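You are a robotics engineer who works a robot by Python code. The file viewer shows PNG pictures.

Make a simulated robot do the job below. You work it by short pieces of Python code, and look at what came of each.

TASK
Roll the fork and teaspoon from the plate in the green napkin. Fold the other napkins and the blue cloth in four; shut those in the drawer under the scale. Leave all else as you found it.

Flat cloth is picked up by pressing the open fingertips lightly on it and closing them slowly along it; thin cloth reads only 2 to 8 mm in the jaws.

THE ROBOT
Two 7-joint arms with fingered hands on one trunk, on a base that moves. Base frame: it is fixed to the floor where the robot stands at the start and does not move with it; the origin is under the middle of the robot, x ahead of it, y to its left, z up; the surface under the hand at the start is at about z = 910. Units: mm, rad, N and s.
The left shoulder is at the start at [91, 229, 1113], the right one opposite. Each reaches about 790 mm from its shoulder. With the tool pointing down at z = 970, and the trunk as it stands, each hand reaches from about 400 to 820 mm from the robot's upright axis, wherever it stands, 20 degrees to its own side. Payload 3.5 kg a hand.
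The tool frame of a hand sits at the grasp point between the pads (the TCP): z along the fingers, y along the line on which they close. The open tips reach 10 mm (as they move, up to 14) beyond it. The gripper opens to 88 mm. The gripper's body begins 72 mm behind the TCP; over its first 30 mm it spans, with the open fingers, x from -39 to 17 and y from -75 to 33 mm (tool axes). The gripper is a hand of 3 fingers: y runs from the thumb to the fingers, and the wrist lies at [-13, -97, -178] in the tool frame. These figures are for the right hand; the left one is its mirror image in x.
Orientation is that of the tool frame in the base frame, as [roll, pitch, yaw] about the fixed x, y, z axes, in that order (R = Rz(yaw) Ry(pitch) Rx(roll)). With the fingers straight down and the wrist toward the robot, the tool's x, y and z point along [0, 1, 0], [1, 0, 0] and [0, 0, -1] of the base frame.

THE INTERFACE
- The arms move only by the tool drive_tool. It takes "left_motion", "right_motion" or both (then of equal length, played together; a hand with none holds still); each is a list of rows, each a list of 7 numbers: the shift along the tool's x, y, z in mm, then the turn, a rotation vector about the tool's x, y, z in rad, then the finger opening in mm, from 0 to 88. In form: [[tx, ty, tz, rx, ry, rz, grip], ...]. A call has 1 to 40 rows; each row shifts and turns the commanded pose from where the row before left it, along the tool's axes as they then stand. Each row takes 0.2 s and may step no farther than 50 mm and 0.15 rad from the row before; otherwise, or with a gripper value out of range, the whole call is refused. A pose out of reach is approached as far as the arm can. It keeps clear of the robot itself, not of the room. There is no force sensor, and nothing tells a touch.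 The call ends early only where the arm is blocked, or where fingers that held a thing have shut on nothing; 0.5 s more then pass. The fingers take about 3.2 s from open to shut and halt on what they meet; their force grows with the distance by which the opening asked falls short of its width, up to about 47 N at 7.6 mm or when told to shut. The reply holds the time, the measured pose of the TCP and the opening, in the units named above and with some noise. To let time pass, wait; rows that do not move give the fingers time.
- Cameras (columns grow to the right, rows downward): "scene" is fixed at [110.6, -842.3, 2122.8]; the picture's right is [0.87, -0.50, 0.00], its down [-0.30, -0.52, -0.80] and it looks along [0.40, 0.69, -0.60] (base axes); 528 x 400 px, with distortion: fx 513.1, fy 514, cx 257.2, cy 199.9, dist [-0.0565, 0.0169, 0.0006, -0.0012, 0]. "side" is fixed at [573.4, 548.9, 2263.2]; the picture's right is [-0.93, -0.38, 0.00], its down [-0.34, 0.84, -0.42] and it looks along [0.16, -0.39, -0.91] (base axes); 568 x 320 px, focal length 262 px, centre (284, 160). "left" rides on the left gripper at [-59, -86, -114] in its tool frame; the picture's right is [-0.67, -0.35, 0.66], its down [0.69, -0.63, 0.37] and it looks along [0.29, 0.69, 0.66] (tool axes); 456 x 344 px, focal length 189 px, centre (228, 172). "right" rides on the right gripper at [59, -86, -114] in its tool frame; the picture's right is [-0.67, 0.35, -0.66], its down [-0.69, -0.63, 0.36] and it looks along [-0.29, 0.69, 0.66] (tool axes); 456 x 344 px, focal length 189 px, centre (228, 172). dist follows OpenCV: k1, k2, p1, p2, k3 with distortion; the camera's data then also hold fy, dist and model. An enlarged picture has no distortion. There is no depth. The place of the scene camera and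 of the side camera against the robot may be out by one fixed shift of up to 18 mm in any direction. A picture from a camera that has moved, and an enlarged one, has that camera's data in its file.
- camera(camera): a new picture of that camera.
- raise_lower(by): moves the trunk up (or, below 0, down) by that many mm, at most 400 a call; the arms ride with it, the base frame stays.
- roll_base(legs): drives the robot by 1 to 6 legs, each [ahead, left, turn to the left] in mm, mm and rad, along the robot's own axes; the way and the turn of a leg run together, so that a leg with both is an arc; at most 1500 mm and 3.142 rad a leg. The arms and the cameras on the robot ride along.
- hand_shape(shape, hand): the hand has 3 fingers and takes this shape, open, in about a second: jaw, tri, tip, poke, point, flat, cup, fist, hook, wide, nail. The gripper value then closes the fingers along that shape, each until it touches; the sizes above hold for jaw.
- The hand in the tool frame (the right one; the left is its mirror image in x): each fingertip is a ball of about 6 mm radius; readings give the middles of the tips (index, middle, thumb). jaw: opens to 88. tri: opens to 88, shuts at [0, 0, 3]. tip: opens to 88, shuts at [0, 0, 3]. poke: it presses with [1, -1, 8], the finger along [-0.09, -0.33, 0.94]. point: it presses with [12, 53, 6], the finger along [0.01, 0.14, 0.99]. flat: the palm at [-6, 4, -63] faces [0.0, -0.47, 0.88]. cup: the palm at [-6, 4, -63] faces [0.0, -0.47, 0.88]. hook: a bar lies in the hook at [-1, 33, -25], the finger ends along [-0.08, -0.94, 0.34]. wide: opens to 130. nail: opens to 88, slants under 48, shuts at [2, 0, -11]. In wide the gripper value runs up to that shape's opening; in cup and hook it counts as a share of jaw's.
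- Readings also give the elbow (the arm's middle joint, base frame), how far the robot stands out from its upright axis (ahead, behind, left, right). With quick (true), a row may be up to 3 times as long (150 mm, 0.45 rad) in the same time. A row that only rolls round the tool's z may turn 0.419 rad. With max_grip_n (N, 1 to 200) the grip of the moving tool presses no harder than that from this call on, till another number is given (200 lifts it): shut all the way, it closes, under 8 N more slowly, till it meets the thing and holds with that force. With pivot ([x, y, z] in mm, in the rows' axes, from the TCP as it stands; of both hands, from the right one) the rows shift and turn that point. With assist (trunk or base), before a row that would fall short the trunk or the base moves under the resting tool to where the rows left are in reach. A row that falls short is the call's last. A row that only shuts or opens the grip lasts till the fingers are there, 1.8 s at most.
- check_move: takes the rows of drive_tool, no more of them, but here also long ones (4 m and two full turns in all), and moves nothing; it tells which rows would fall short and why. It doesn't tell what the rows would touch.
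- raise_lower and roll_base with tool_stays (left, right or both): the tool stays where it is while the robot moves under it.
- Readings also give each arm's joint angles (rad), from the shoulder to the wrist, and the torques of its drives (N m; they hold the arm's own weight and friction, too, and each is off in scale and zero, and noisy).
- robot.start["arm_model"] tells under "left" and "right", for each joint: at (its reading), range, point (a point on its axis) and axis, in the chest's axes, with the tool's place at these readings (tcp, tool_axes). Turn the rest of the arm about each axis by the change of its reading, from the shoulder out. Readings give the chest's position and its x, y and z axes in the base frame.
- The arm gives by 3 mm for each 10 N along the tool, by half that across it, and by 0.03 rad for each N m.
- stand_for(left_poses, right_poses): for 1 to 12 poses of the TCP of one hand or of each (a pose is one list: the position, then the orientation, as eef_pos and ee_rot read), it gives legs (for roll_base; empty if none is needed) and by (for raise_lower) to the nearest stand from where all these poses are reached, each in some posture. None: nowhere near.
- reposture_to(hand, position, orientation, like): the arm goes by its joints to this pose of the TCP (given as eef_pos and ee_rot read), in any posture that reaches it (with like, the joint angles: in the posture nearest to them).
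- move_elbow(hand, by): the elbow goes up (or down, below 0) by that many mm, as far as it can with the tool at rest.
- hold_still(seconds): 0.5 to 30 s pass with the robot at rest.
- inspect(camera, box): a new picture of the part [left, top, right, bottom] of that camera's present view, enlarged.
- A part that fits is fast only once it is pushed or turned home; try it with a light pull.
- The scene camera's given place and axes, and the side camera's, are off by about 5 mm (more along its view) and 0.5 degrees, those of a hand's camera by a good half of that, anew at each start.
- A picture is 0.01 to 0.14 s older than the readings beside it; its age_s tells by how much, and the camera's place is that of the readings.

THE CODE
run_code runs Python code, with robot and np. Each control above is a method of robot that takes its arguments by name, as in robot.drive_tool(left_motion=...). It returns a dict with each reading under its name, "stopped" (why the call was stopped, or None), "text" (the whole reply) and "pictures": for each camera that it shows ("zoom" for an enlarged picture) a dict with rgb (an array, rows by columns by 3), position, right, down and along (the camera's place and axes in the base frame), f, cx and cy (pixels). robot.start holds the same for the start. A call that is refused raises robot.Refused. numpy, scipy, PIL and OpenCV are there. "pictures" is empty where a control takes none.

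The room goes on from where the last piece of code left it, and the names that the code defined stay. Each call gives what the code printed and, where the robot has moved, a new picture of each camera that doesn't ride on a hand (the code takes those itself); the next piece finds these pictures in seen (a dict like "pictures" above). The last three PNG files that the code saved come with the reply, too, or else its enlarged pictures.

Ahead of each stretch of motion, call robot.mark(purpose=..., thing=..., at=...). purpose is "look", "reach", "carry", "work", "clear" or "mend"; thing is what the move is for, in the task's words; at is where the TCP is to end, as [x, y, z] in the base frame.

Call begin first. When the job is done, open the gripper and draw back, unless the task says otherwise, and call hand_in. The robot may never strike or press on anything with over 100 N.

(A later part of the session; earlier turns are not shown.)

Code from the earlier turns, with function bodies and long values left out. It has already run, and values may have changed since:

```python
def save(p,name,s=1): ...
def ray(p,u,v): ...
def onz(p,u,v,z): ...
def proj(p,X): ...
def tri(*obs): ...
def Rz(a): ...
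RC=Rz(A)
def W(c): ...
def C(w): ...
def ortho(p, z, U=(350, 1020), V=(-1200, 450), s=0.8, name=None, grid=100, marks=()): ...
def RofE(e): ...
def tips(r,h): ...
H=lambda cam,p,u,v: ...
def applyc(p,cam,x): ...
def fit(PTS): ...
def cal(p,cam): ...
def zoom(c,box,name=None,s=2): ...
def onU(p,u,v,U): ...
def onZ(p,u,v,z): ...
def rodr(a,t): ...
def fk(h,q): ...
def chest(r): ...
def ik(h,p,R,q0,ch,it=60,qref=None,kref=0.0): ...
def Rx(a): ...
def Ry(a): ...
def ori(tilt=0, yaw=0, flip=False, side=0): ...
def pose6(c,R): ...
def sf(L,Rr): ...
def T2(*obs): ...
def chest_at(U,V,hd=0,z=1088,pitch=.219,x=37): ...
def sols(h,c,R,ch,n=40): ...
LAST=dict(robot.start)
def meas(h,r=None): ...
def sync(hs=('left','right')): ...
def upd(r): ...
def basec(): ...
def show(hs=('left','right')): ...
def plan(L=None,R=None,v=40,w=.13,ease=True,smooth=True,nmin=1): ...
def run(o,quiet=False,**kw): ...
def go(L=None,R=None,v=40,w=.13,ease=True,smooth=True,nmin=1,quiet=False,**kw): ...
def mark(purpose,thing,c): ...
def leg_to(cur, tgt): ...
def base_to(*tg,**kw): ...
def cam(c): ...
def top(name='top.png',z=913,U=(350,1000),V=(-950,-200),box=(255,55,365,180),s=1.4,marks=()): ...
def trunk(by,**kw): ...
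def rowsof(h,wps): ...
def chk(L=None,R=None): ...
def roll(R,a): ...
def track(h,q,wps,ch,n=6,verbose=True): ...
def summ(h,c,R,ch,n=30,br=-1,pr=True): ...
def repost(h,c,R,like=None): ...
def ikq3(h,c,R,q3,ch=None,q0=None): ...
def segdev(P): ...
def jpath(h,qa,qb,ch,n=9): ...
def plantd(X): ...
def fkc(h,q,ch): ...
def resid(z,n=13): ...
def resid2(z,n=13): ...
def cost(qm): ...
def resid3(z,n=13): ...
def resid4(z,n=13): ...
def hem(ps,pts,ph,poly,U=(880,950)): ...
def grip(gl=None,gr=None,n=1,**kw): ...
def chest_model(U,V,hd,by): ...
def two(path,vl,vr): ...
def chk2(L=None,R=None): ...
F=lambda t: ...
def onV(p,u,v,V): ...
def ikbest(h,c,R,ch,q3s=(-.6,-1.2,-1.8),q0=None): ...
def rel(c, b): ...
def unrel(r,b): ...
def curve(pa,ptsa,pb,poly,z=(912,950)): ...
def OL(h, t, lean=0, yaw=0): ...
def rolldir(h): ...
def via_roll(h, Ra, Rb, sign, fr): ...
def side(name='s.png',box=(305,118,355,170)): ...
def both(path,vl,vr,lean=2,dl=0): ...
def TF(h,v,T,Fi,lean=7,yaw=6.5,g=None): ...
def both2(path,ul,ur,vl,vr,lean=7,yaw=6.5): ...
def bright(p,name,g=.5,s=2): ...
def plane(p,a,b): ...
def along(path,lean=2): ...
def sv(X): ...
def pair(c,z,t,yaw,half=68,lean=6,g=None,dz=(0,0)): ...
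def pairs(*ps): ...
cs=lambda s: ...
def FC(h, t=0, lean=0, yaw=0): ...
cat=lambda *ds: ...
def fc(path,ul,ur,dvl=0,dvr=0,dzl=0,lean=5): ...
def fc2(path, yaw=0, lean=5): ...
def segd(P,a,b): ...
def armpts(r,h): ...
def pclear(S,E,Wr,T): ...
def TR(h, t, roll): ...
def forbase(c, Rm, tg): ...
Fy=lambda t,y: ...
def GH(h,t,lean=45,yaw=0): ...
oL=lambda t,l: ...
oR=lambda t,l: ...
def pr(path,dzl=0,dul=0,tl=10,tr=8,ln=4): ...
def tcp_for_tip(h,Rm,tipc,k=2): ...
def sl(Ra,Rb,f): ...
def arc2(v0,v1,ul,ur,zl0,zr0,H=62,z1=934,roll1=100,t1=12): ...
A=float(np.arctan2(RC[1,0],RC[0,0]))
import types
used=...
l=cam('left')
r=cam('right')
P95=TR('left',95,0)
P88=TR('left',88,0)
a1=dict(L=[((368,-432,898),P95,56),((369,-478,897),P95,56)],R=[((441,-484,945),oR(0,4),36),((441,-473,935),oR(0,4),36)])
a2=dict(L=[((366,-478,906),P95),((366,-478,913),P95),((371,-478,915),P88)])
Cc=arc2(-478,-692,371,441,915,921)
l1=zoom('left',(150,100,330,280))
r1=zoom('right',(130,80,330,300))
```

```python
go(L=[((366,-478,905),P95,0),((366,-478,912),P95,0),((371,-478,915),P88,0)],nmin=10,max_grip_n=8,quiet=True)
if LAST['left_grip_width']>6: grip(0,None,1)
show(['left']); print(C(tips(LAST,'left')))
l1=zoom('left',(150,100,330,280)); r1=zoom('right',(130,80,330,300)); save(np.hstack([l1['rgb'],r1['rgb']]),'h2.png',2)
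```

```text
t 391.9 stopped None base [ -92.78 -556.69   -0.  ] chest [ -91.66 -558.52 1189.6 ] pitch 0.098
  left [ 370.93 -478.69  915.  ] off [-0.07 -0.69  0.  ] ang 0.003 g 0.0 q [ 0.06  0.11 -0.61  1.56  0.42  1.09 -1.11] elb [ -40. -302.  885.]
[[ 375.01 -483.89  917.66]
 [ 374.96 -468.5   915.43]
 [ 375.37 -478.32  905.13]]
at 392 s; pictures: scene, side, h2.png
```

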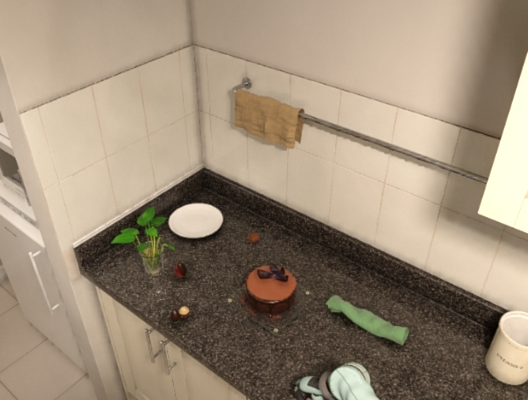

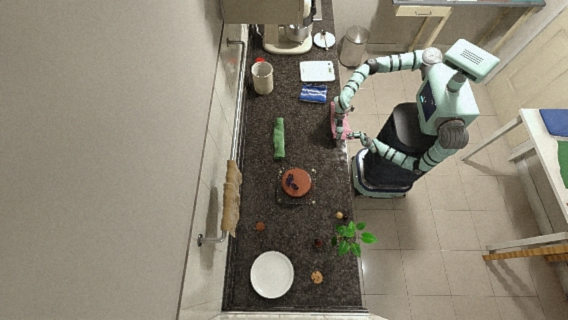

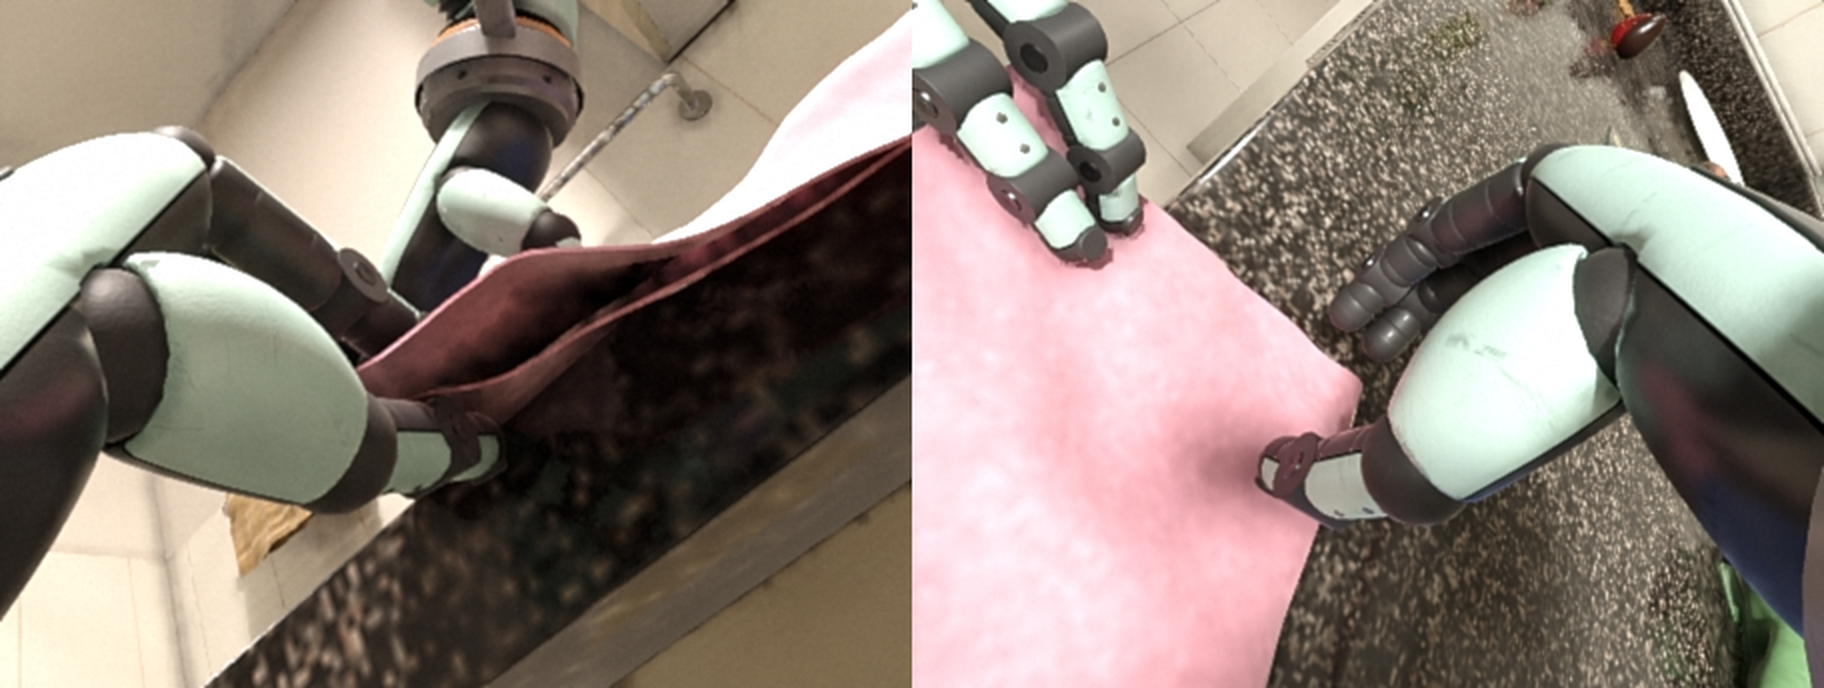

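```python
for (u,v) in ((1145,200),(1225,265),(1290,325),(1358,380),(1350,425),(1312,540),(1280,610)):
    print(onZ(r1,(u-912)/2,v/2,917),onZ(r1,(u-912)/2,v/2,922))
print(C(tips(LAST,'right')))
```

```text
[ 377.3  -462.31  917.  ] [ 377.33 -466.18  922.  ]
[ 402.9  -458.55  917.  ] [ 401.91 -462.56  922.  ]
[ 427.91 -456.87  917.  ] [ 425.92 -460.95  922.  ]
[ 456.29 -452.77  917.  ] [ 453.16 -457.02  922.  ]
[ 460.45 -466.71  917.  ] [ 457.16 -470.4   922.  ]
[ 464.49 -500.19  917.  ] [ 461.03 -502.54  922.  ]
[ 464.18 -517.89  917.  ] [ 460.73 -519.52  922.  ]
[[ 436.42 -449.25  931.14]
 [ 450.31 -449.2   931.81]
 [ 439.29 -498.23  932.71]]
at 392 s; pictures: none, as the robot has not moved
```

```python
mark('reach','pink napkin',(442,-486,920))
go(R=[((442,-485,929),oR(0,4)),((442,-485.5,920.5),oR(0,4))],v=8,quiet=True)
grip(None,0,2,max_grip_n=6)
if LAST['right_grip_width']>6: grip(None,0,1)
print(C(tips(LAST,'right')))
r1=zoom('right',(130,80,330,300)); s1=zoom('side',(318,100,362,150)); save(r1['rgb'],'h2.png',2); save(s1['rgb'],'s.png',2)
```

```text
t 396.3 stopped None base [ -92.78 -556.69   -0.  ] chest [ -92.31 -558.8  1189.7 ] pitch 0.098
  right [ 441.51 -485.75  922.1 ] off [-0.49 -0.25  1.6 ] ang 0.004 g 0.0 q [ 1.42  0.39 -1.25  1.12  2.03 -1.07 -0.46] elb [ 262. -805. 1137.]
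[[ 436.58 -482.78  917.84]
 [ 451.93 -482.23  917.71]
 [ 443.07 -496.16  917.51]]
at 396 s; pictures: scene, side, h2.png, s.png
```

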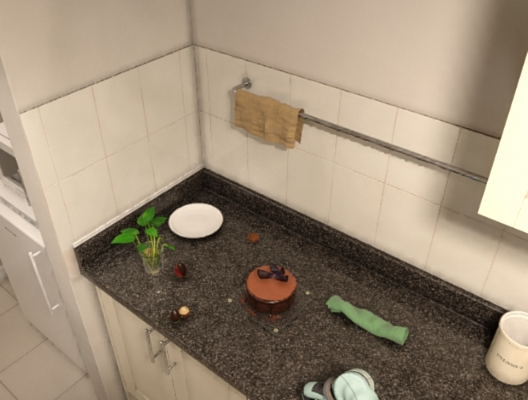

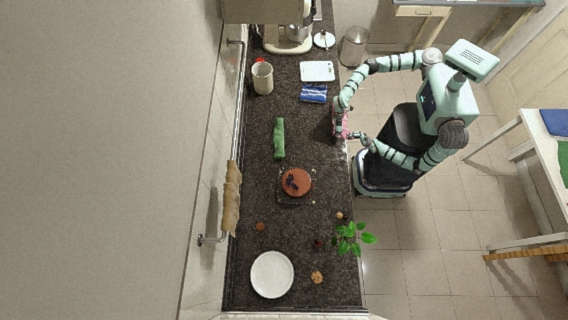

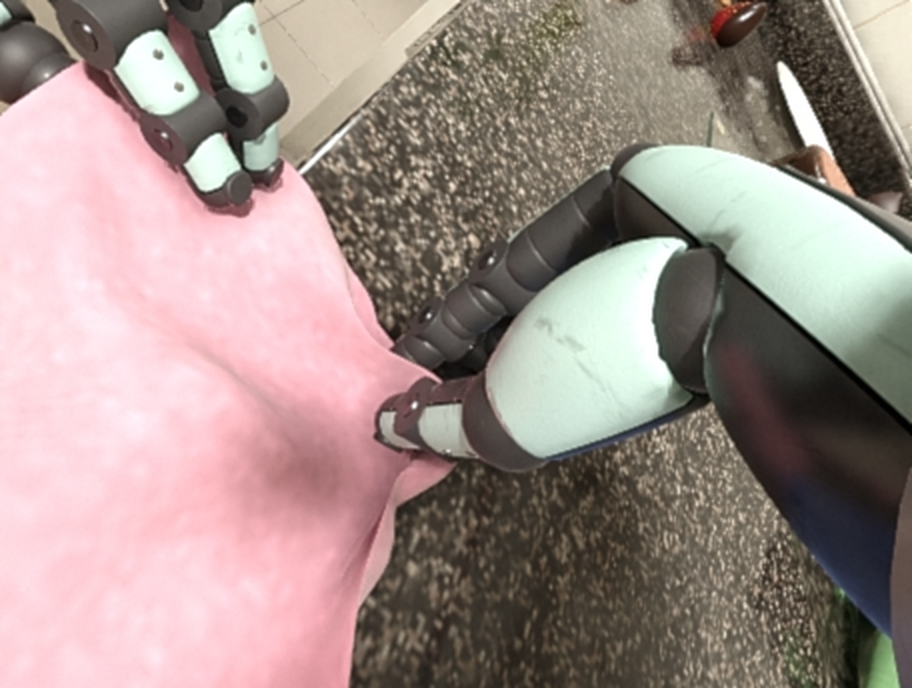

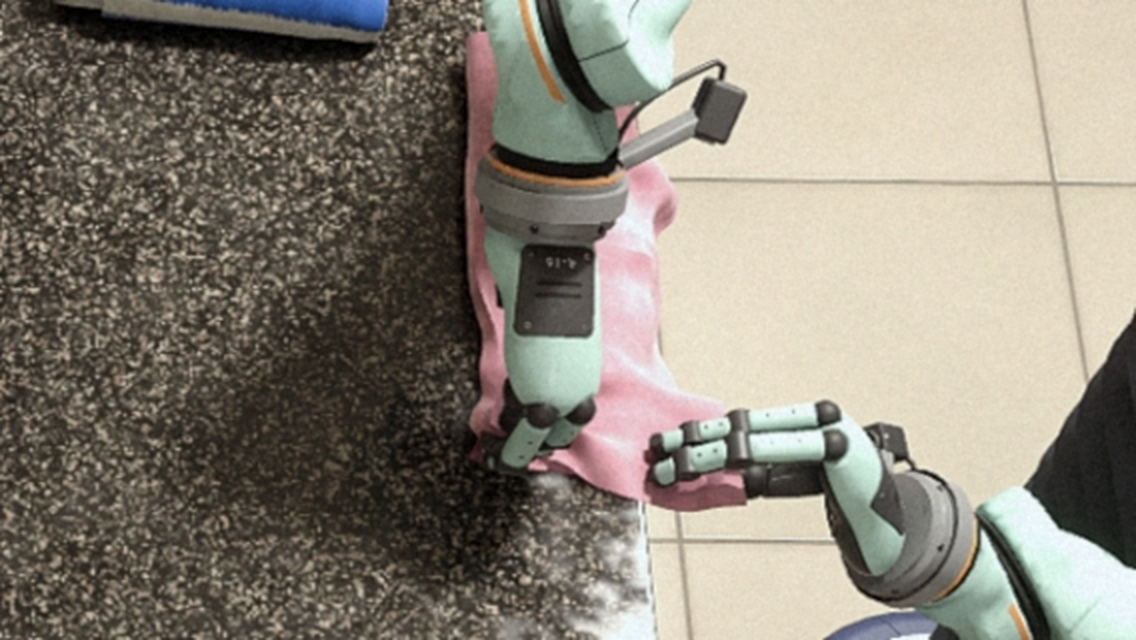

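```python
def arc3(vl0,vl1,vr0,vr1,ul,ur,zl0,zr0,H=62,zl1=936,zr1=934,roll1=100,t1=12,tl=85):
    L=[];R=[]
    for f,hh,ro in ((.08,.27,.12),(.25,.68,.42),(.5,1,.75),(.75,.85,.92),(.92,.45,1),(1,0,1)):
        L.append(((ul,vl0+(vl1-vl0)*f,zl0+(zl1-zl0)*f+H*hh),TR('left',tl,roll1*ro)))
        R.append(((ur,vr0+(vr1-vr0)*f,zr0+(zr1-zr0)*f+H*hh),oR(t1*ro,4)))
    return dict(L=L,R=R)
F2=arc3(-478,-698,-486,-684,371,442,917,922)
print(chk2(**F2))
mark('work','pink napkin',(371,-698,936))
go(L=F2['L'][:3],R=F2['R'][:3],v=20,w=.12)
l=cam('left'); r=cam('right'); save(np.hstack([l['rgb'],r['rgb']]),'h.png',2)
s1=zoom('side',(318,95,362,145)); save(s1['rgb'],'s.png',2)
```

```text
True
t 399.9 stopped None base [ -92.78 -556.69   -0.  ] chest [ -91.58 -559.41 1189.8 ] pitch 0.098
  left [ 371.15 -588.74  987.6 ] off [ 0.15 -0.74 -0.9 ] ang 0.003 g 0.0 q [ 0.07 -0.07 -0.55  2.04  0.27 -0.46 -1.4 ] elb [ -39. -354.  887.]
  right [ 441.15 -585.08  989.8 ] off [-0.85 -0.08 -0.2 ] ang 0.005 g 0.0 q [ 1.33  0.75 -1.1   1.42  2.21 -1.1  -0.55] elb [ 239. -915. 1152.]
at 400 s; pictures: scene, side, h.png, s.png
```

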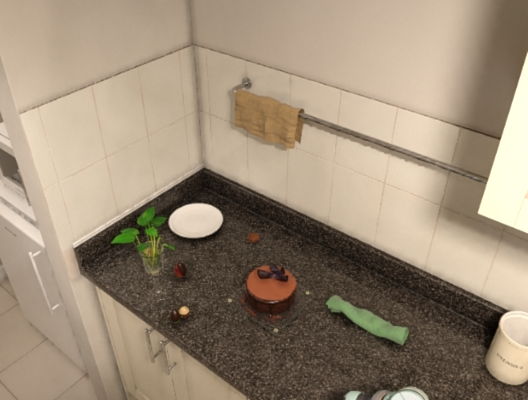

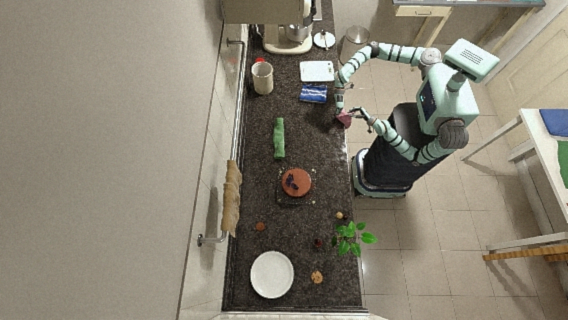

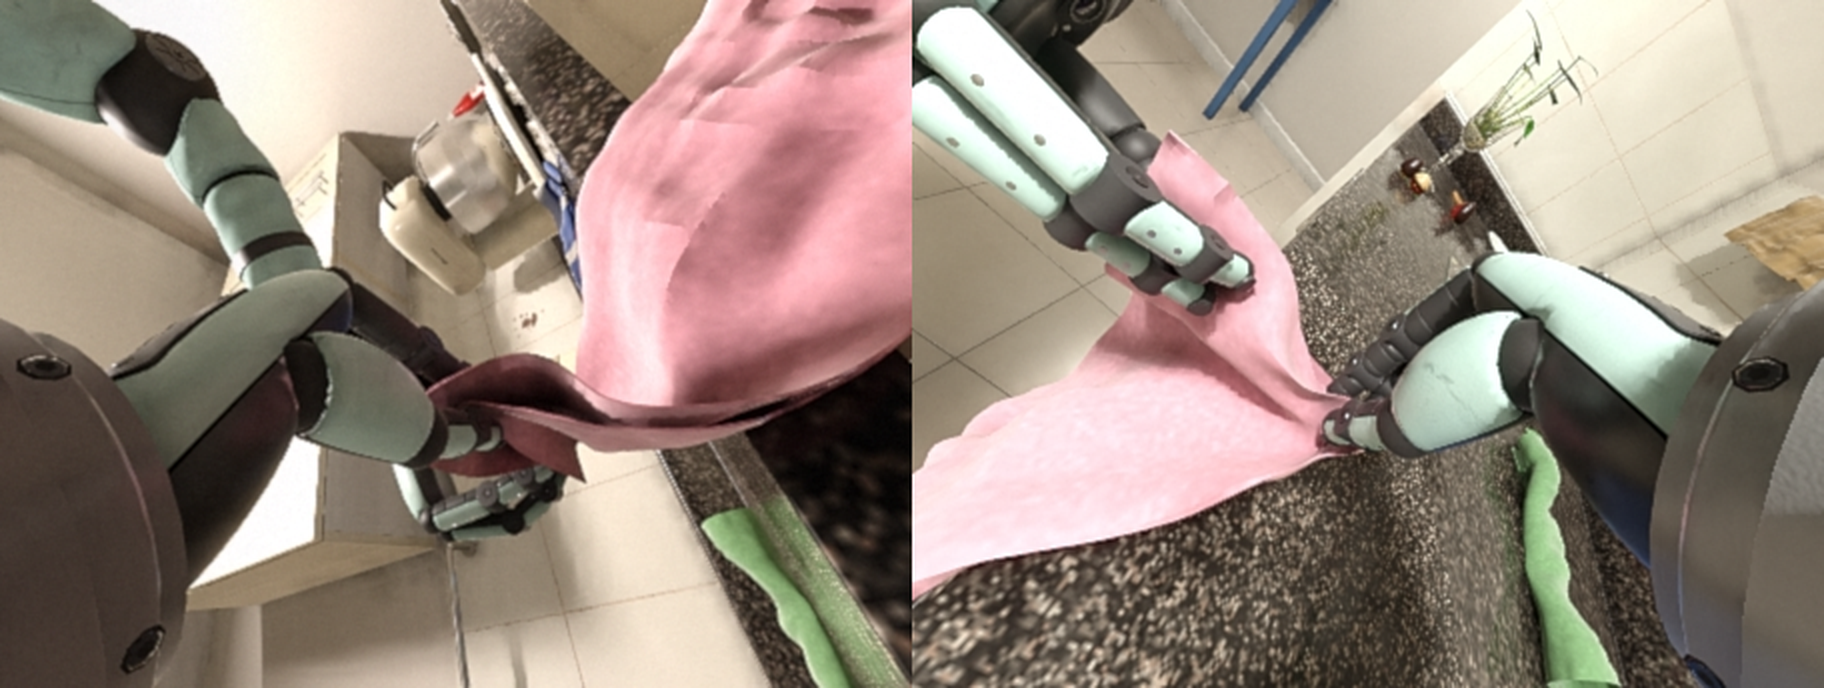

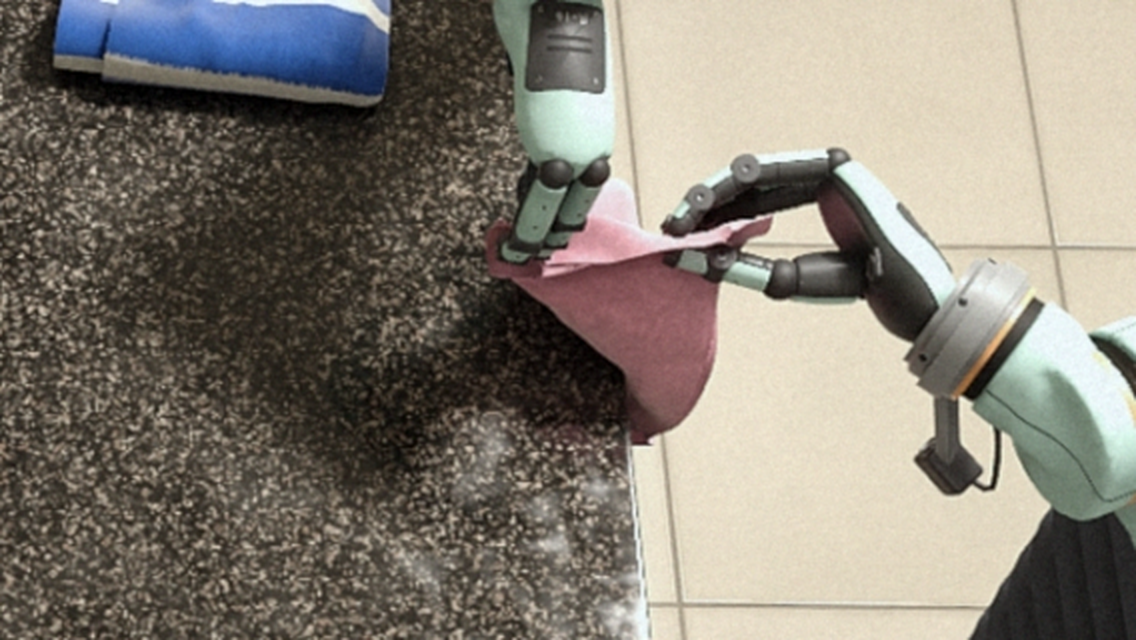

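```python
l1=zoom('left',(250,0,456,240)); r1=zoom('right',(0,120,230,344)); save(np.hstack([l1['rgb'],r1['rgb']]),'h2.png',2)
p=top('top.png',z=913,U=(300,700),V=(-850,-300),s=1.6)
s2=zoom('scene',(260,330,400,400),'s.png')
```

```text
at 400 s; pictures: h2.png, top.png, s.png
```

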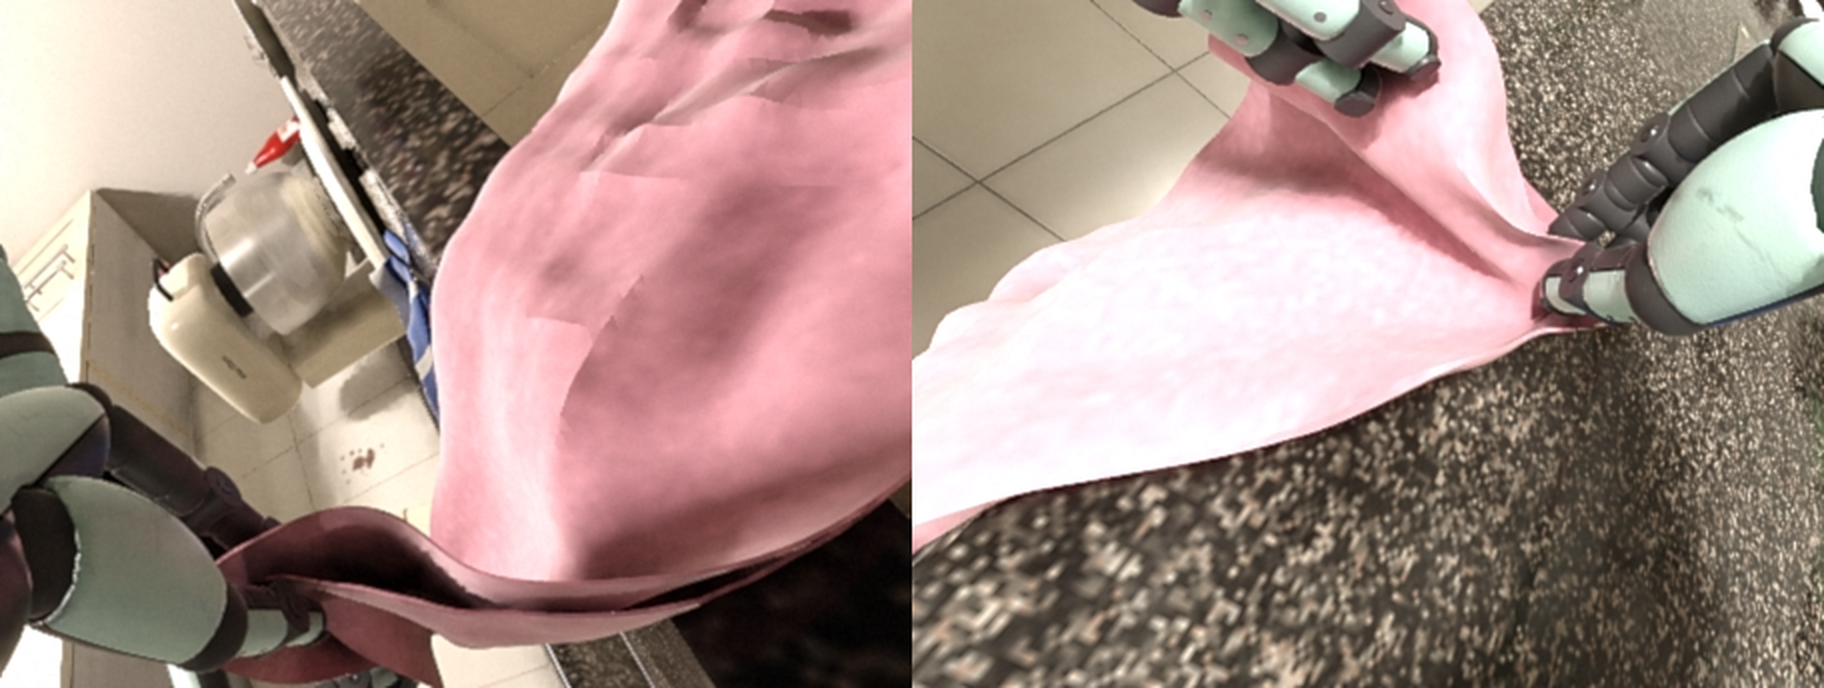

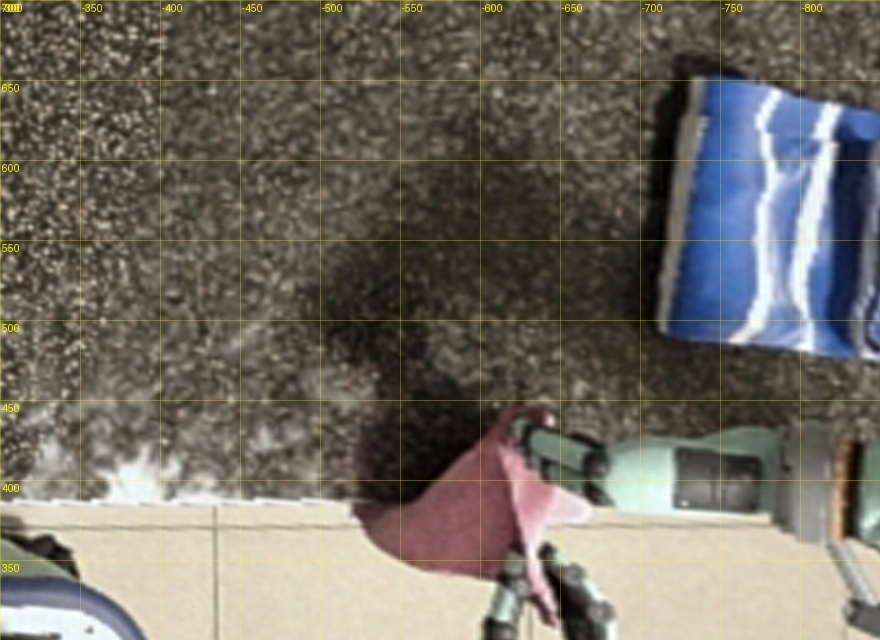

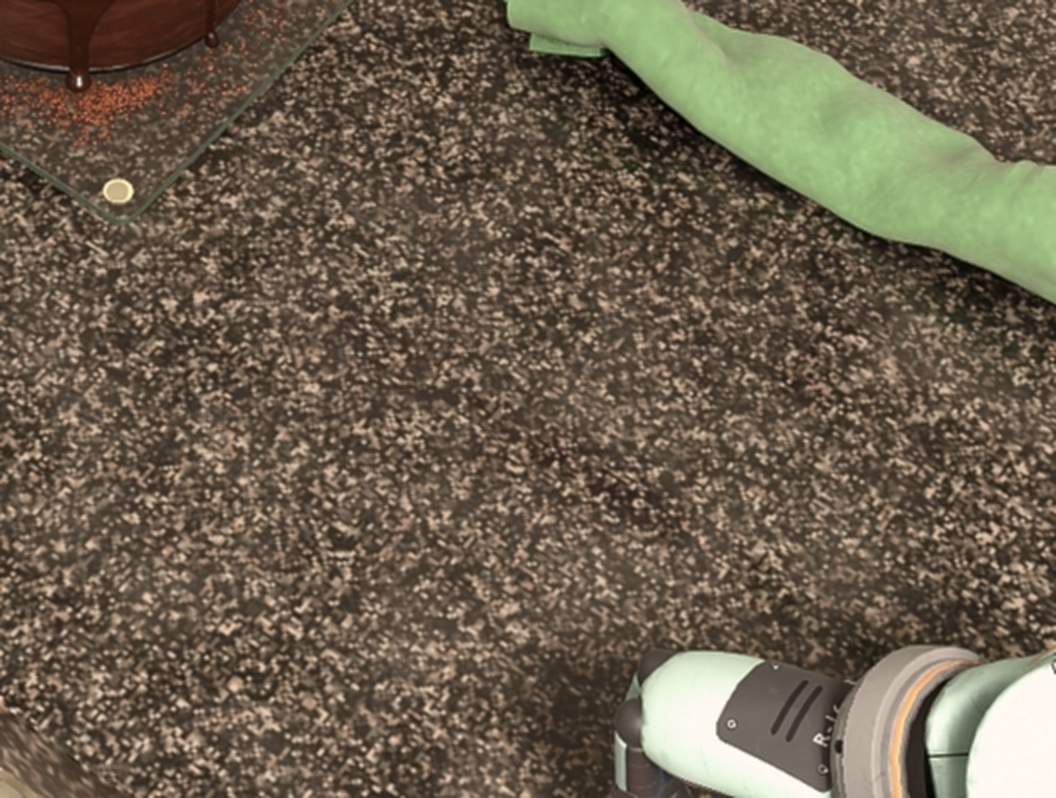

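```python
def st(path,ul=440,ur=511,lean=8,tl=80,dv=0,dz=2):
    # rows: v,z,roll,t
    return dict(L=[((ul,p[0]+dv,p[1]),TR('left',tl,p[2])) for p in path],R=[((ur,p[0],p[1]+dz),oR(p[3],lean)) for p in path])
up=dict(L=[((376,-600,1080),TR('left',84,86)),((395,-630,1180),TR('left',82,90)),((440,-672,1185),TR('left',80,90))],
        R=[((447,-598,1082),oR(4,5)),((466,-629,1182),oR(0,7)),((511,-672,1187),oR(0,8))])
lay=st([(-672,1160,90,0),(-620,1105,90,0),(-560,1035,90,0),(-610,1005,100,8),(-655,965,105,12),(-668,940,105,12)])
print(chk2(**up),chk2(**cat(up,lay)))
```

```text
True True
at 400 s; pictures: scene, side
```

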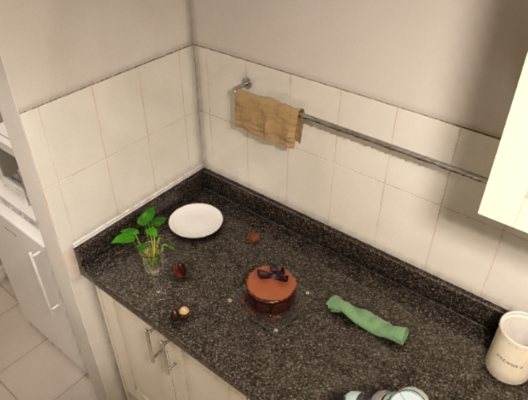

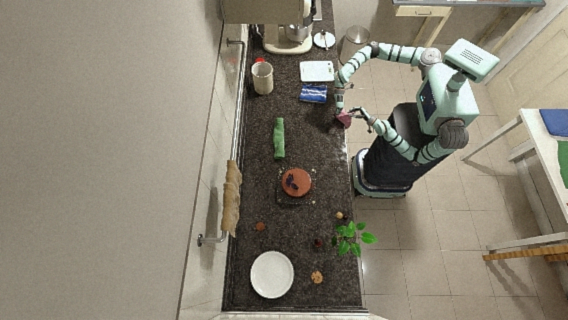

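```python
mark('mend','pink napkin',(440,-672,1185))
go(**up,v=24)
l=cam('left'); r=cam('right'); save(np.hstack([l['rgb'],r['rgb']]),'h.png',2)
s1=zoom('side',(305,85,365,140)); save(s1['rgb'],'s.png',2)
s2=zoom('scene',(330,270,480,400),'s2.png')
```

```text
t 403.4 stopped None base [ -92.78 -556.69   -0.  ] chest [ -90.39 -559.65 1189.9 ] pitch 0.099
  left [ 440.28 -673.8  1184.3 ] off [ 0.28 -1.8  -0.7 ] ang 0.005 g 0.0 q [ 1.15  0.18 -0.68  1.88  0.52 -1.37 -0.36] elb [ 233. -346. 1059.]
  right [ 510.5 -672.9 1186.3] off [-0.5 -0.9 -0.7] ang 0.004 g 0.0 q [ 1.75  0.78 -1.08  0.92  2.6  -1.72 -0.5 ] elb [ 247. -884. 1276.]
at 404 s; pictures: scene, side, h.png, s.png, s2.png
```

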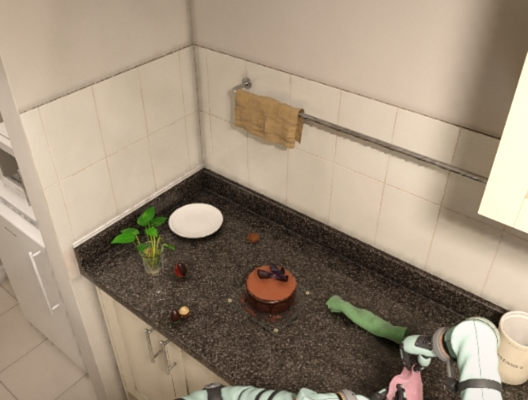

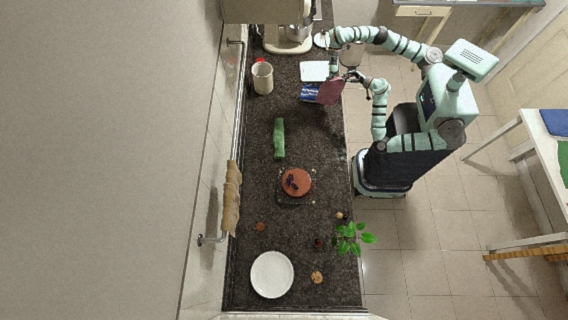

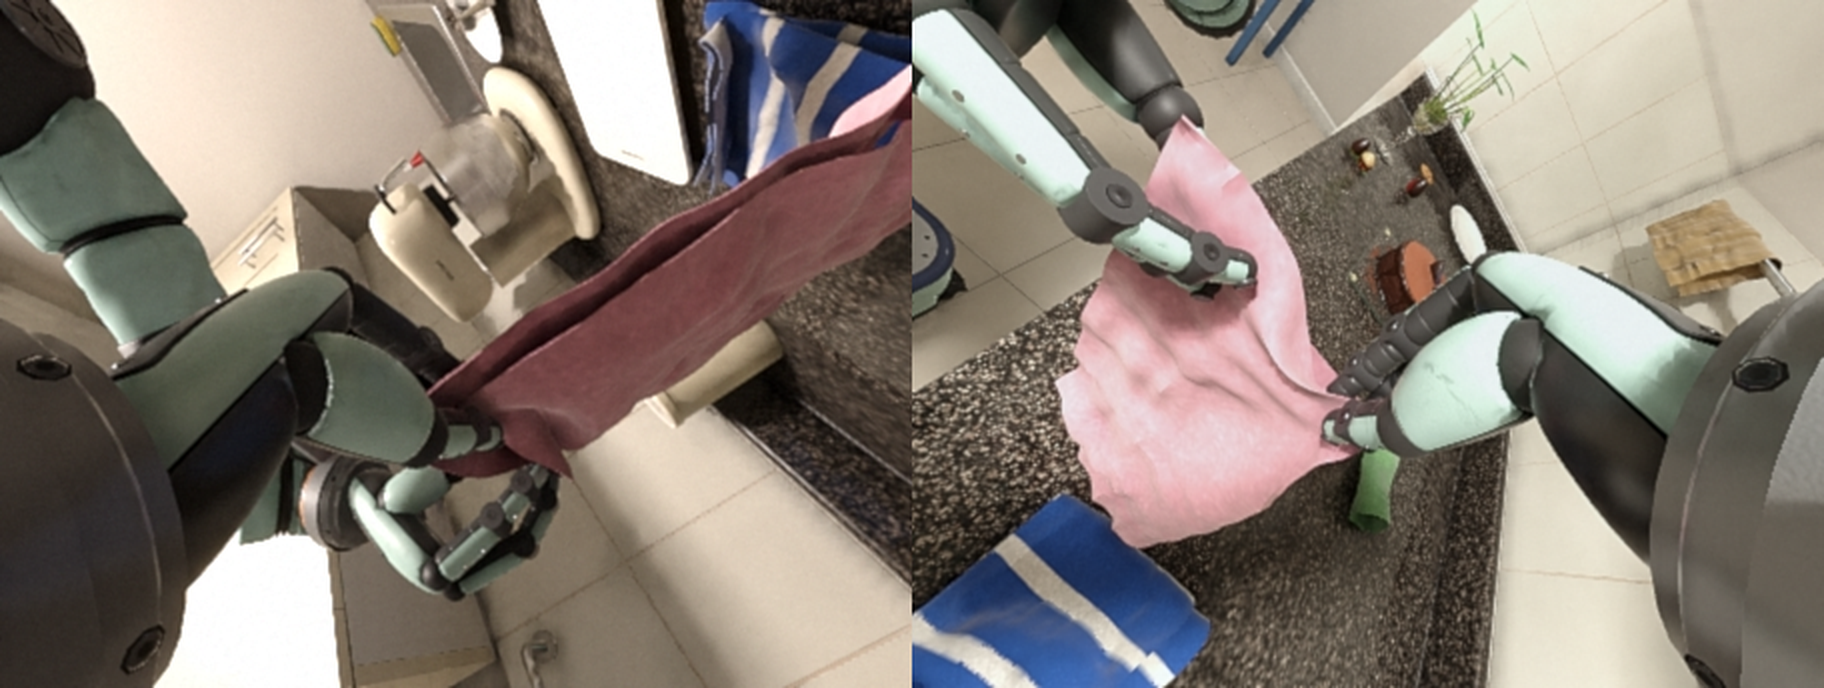

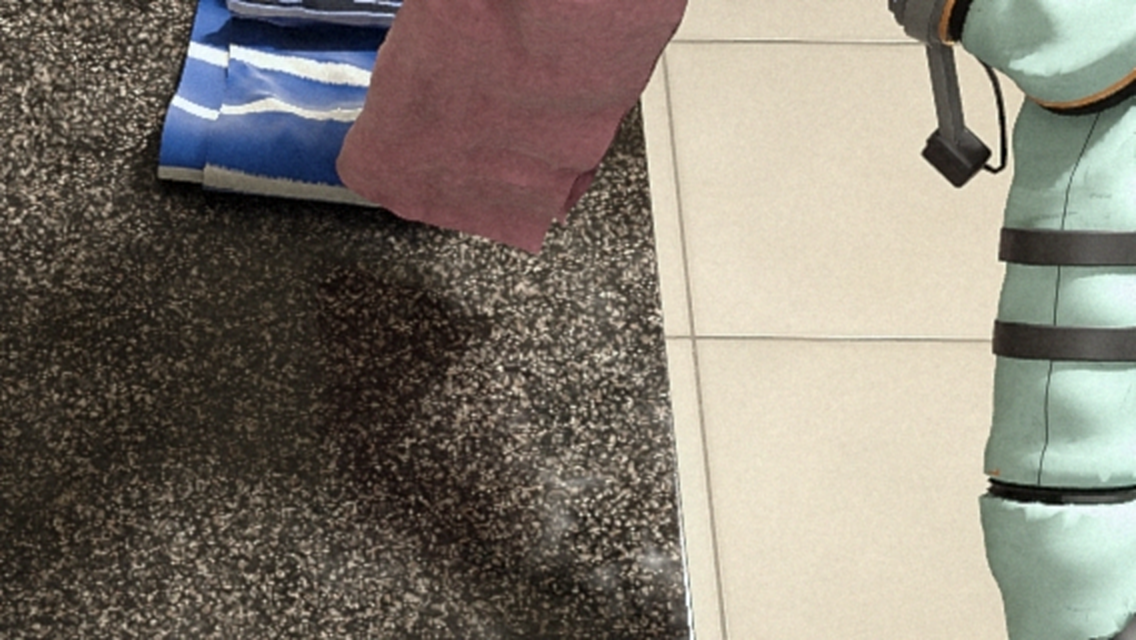

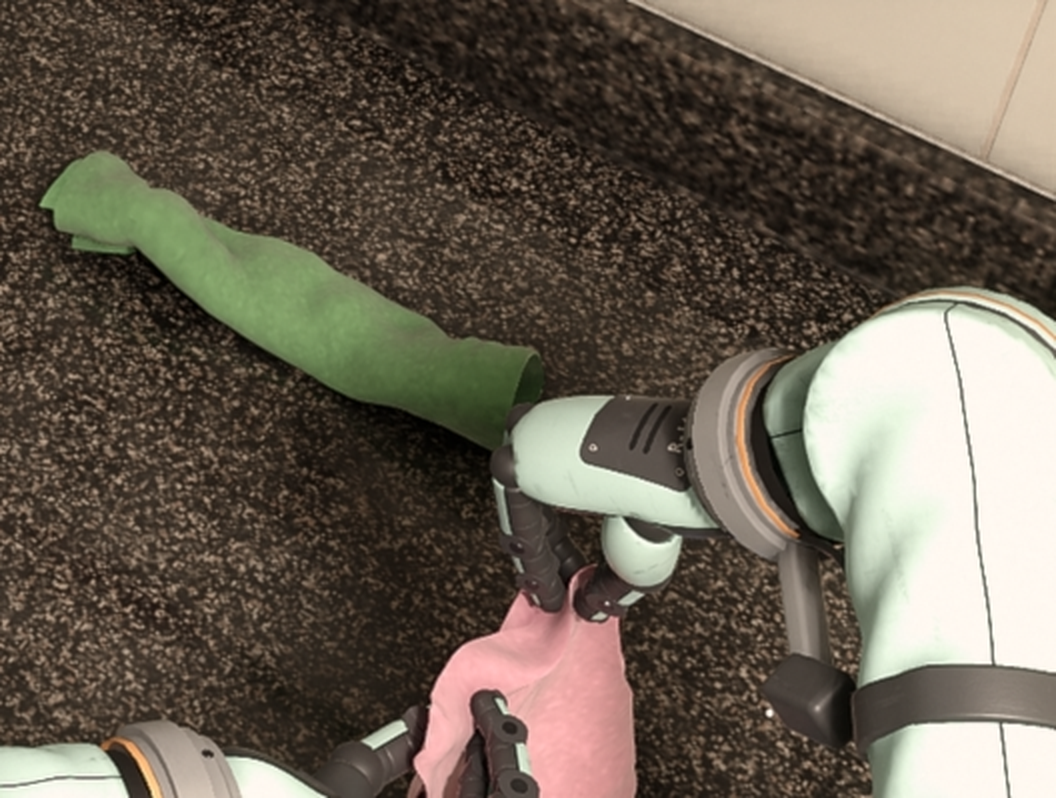

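```python
r1=zoom('right',(55,150,175,290),'r.png')
print(T2((r,(1056-912)/2,382/2),(s1,563,216)),T2((r,(1141-912)/2,549/2),(s1,340,178)),T2((r,(1076-912)/2,352/2),(s1,537,254)))
for z in (925,935,945,955): print(z,onZ(s1,537/2,254/2,z),onZ(s1,340/2,178/2,z),onZ(r,(1141-912)/2,549/2,z))
```

```text
(array([ 439.31, -670.15,  964.2 ]), [7.0, 7.0]) (array([ 559.73, -715.59,  938.33]), [2.7, 2.7]) (array([ 442.46, -647.72,  961.29]), [18.1, 18.1])
925 [ 453.01 -675.76  925.  ] [ 555.78 -724.15  925.  ] [ 566.88 -715.14  925.  ]
935 [ 455.1 -668.4  935. ] [ 557.1  -716.43  935.  ] [ 563.39 -716.34  935.  ]
945 [ 457.2  -661.05  945.  ] [ 558.42 -708.71  945.  ] [ 559.91 -717.54  945.  ]
955 [ 459.29 -653.69  955.  ] [ 559.75 -700.99  955.  ] [ 556.43 -718.74  955.  ]
at 404 s; pictures: r.png
```

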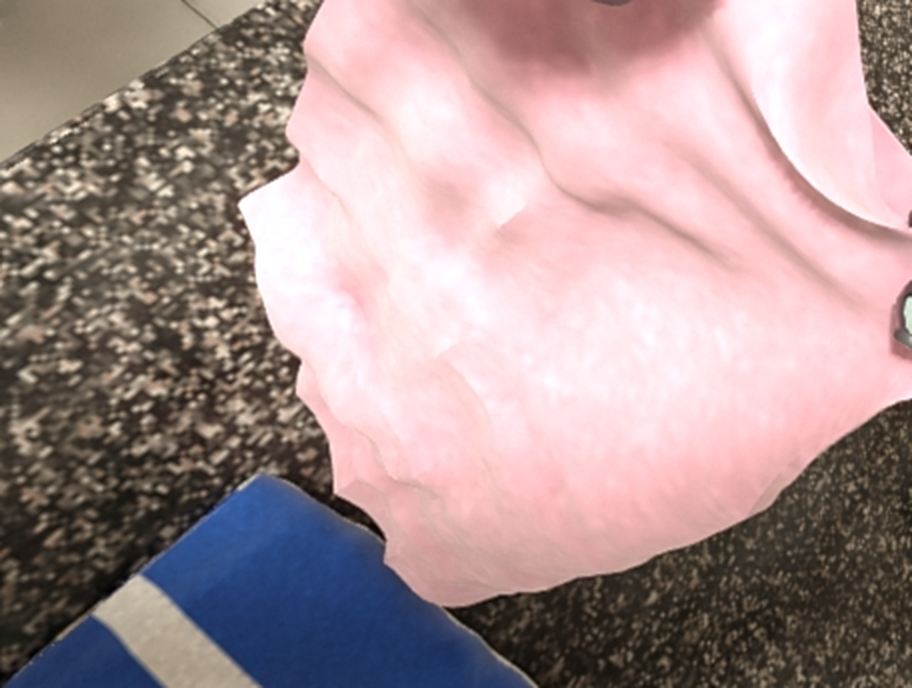

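```python
lay=st([(-655,1163,90,0),(-632,1138,86,-3),(-590,1095,82,-6),(-535,1048,80,-6)],ul=434,ur=505,lean=7,tl=82,dz=-8)
print(chk2(**lay))
mark('work','pink napkin',(434,-535,1048))
go(**lay,v=16)
l=cam('left'); r=cam('right'); save(np.hstack([l['rgb'],r['rgb']]),'h.png',2)
p=top('top.png',z=913,U=(300,700),V=(-850,-300),s=1.6)
```

```text
True
t 408.2 stopped None base [ -92.78 -556.69   -0.  ] chest [ -90.77 -558.43 1189.9 ] pitch 0.099
  left [ 434.35 -535.73 1047.5 ] off [ 0.35 -0.73 -0.5 ] ang 0.006 g 0.0 q [ 0.62  0.55 -0.71  2.1   0.09 -0.77 -0.32] elb [ 127. -200.  970.]
  right [ 504.33 -535.48 1039.7 ] off [-0.67 -0.48 -0.3 ] ang 0.004 g 0.0 q [ 1.64  0.43 -1.18  0.89  2.24 -1.41 -0.48] elb [ 269. -795. 1210.]
at 408 s; pictures: scene, side, h.png, top.png
```

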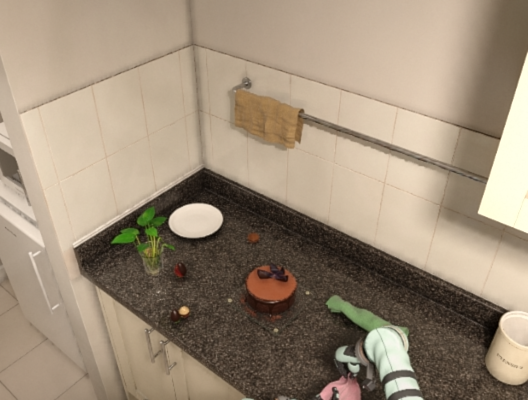

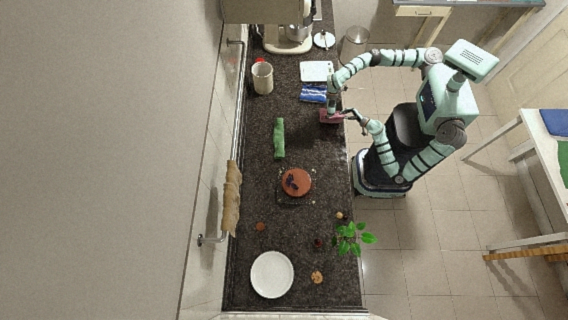

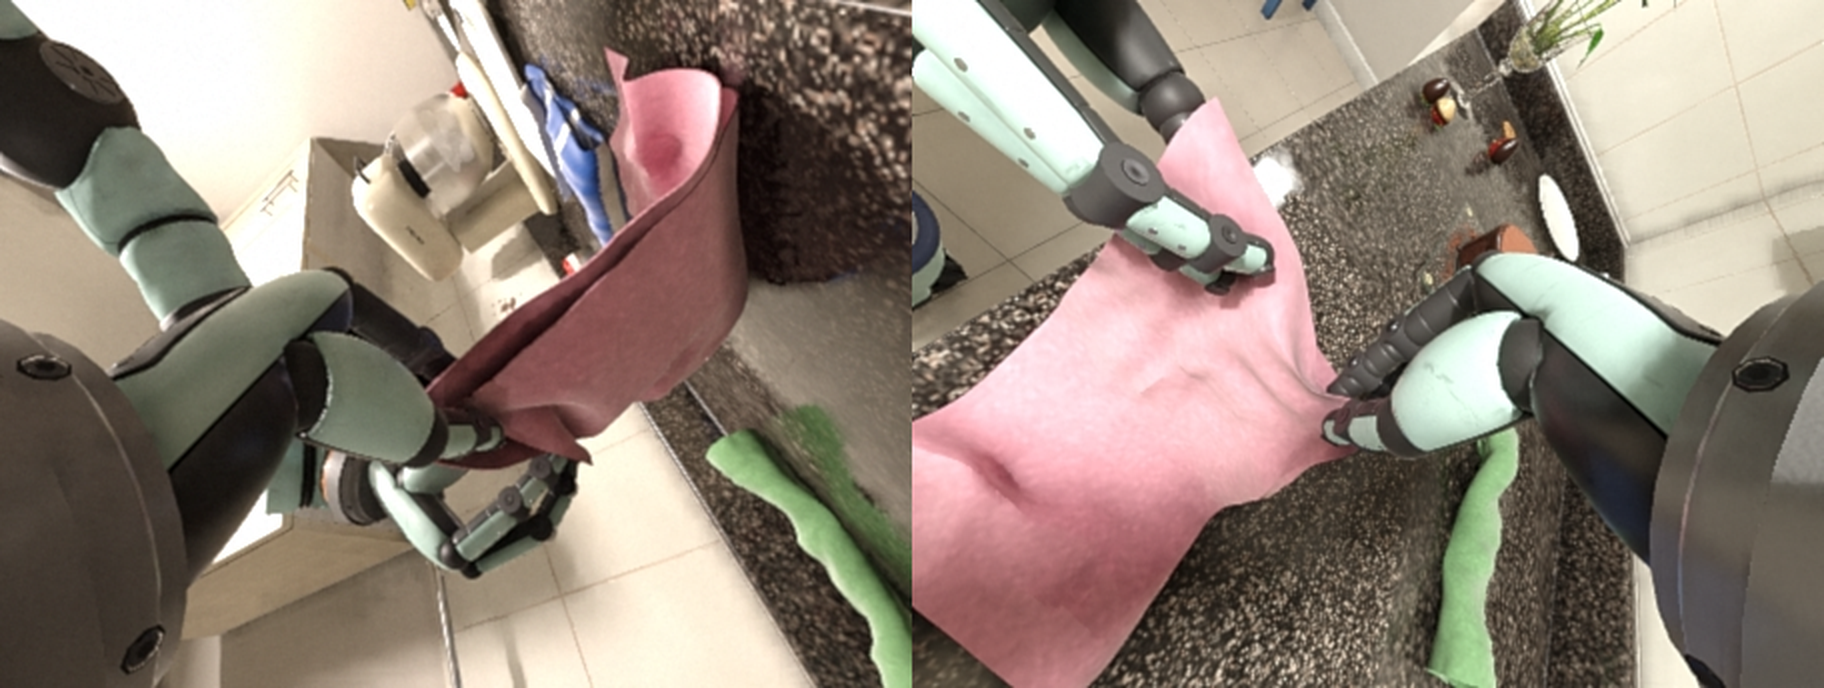

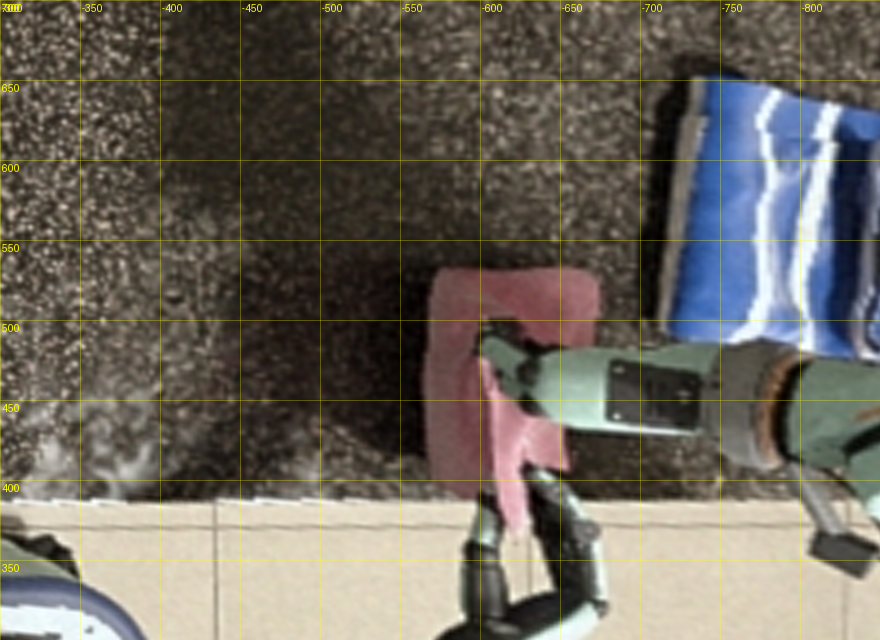

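```python
def st2(path,ul=434,ur=505,lean=7,tl=80):
    # rows: vl,zl,roll,vr,zr,t
    return dict(L=[((ul,p[0],p[1]),TR('left',tl,p[2])) for p in path],R=[((ur,p[3],p[4]),oR(p[5],lean)) for p in path])
f3=st2([(-550,1025,90,-548,1014,0),(-585,1002,102,-578,990,8),(-620,975,110,-608,966,14)])
print(chk2(**cat(f3,st2([(-648,940,115,-635,936,16)]))))
mark('work','pink napkin',(434,-648,940))
go(**f3,v=16)
l=cam('left'); r=cam('right'); save(np.hstack([l['rgb'],r['rgb']]),'h.png',2)
p=top('top.png',z=913,U=(300,700),V=(-850,-300),s=1.6)
```

```text
True
t 411.1 stopped None base [ -92.78 -556.69   -0.  ] chest [ -90.49 -559.08 1189.6 ] pitch 0.099
  left [ 434.23 -620.56  975.  ] off [ 0.23 -0.56  0.  ] ang 0.006 g 0.0 q [ 0.89  0.41 -1.01  1.87  0.31 -1.09 -0.5 ] elb [ 189. -259. 1003.]
  right [ 504.67 -608.81  965.1 ] off [-0.33 -0.81 -0.9 ] ang 0.004 g 0.0 q [ 1.26  0.63 -0.98  1.07  2.33 -1.19 -0.87] elb [ 242. -890. 1123.]
at 411 s; pictures: scene, side, h.png, top.png
```

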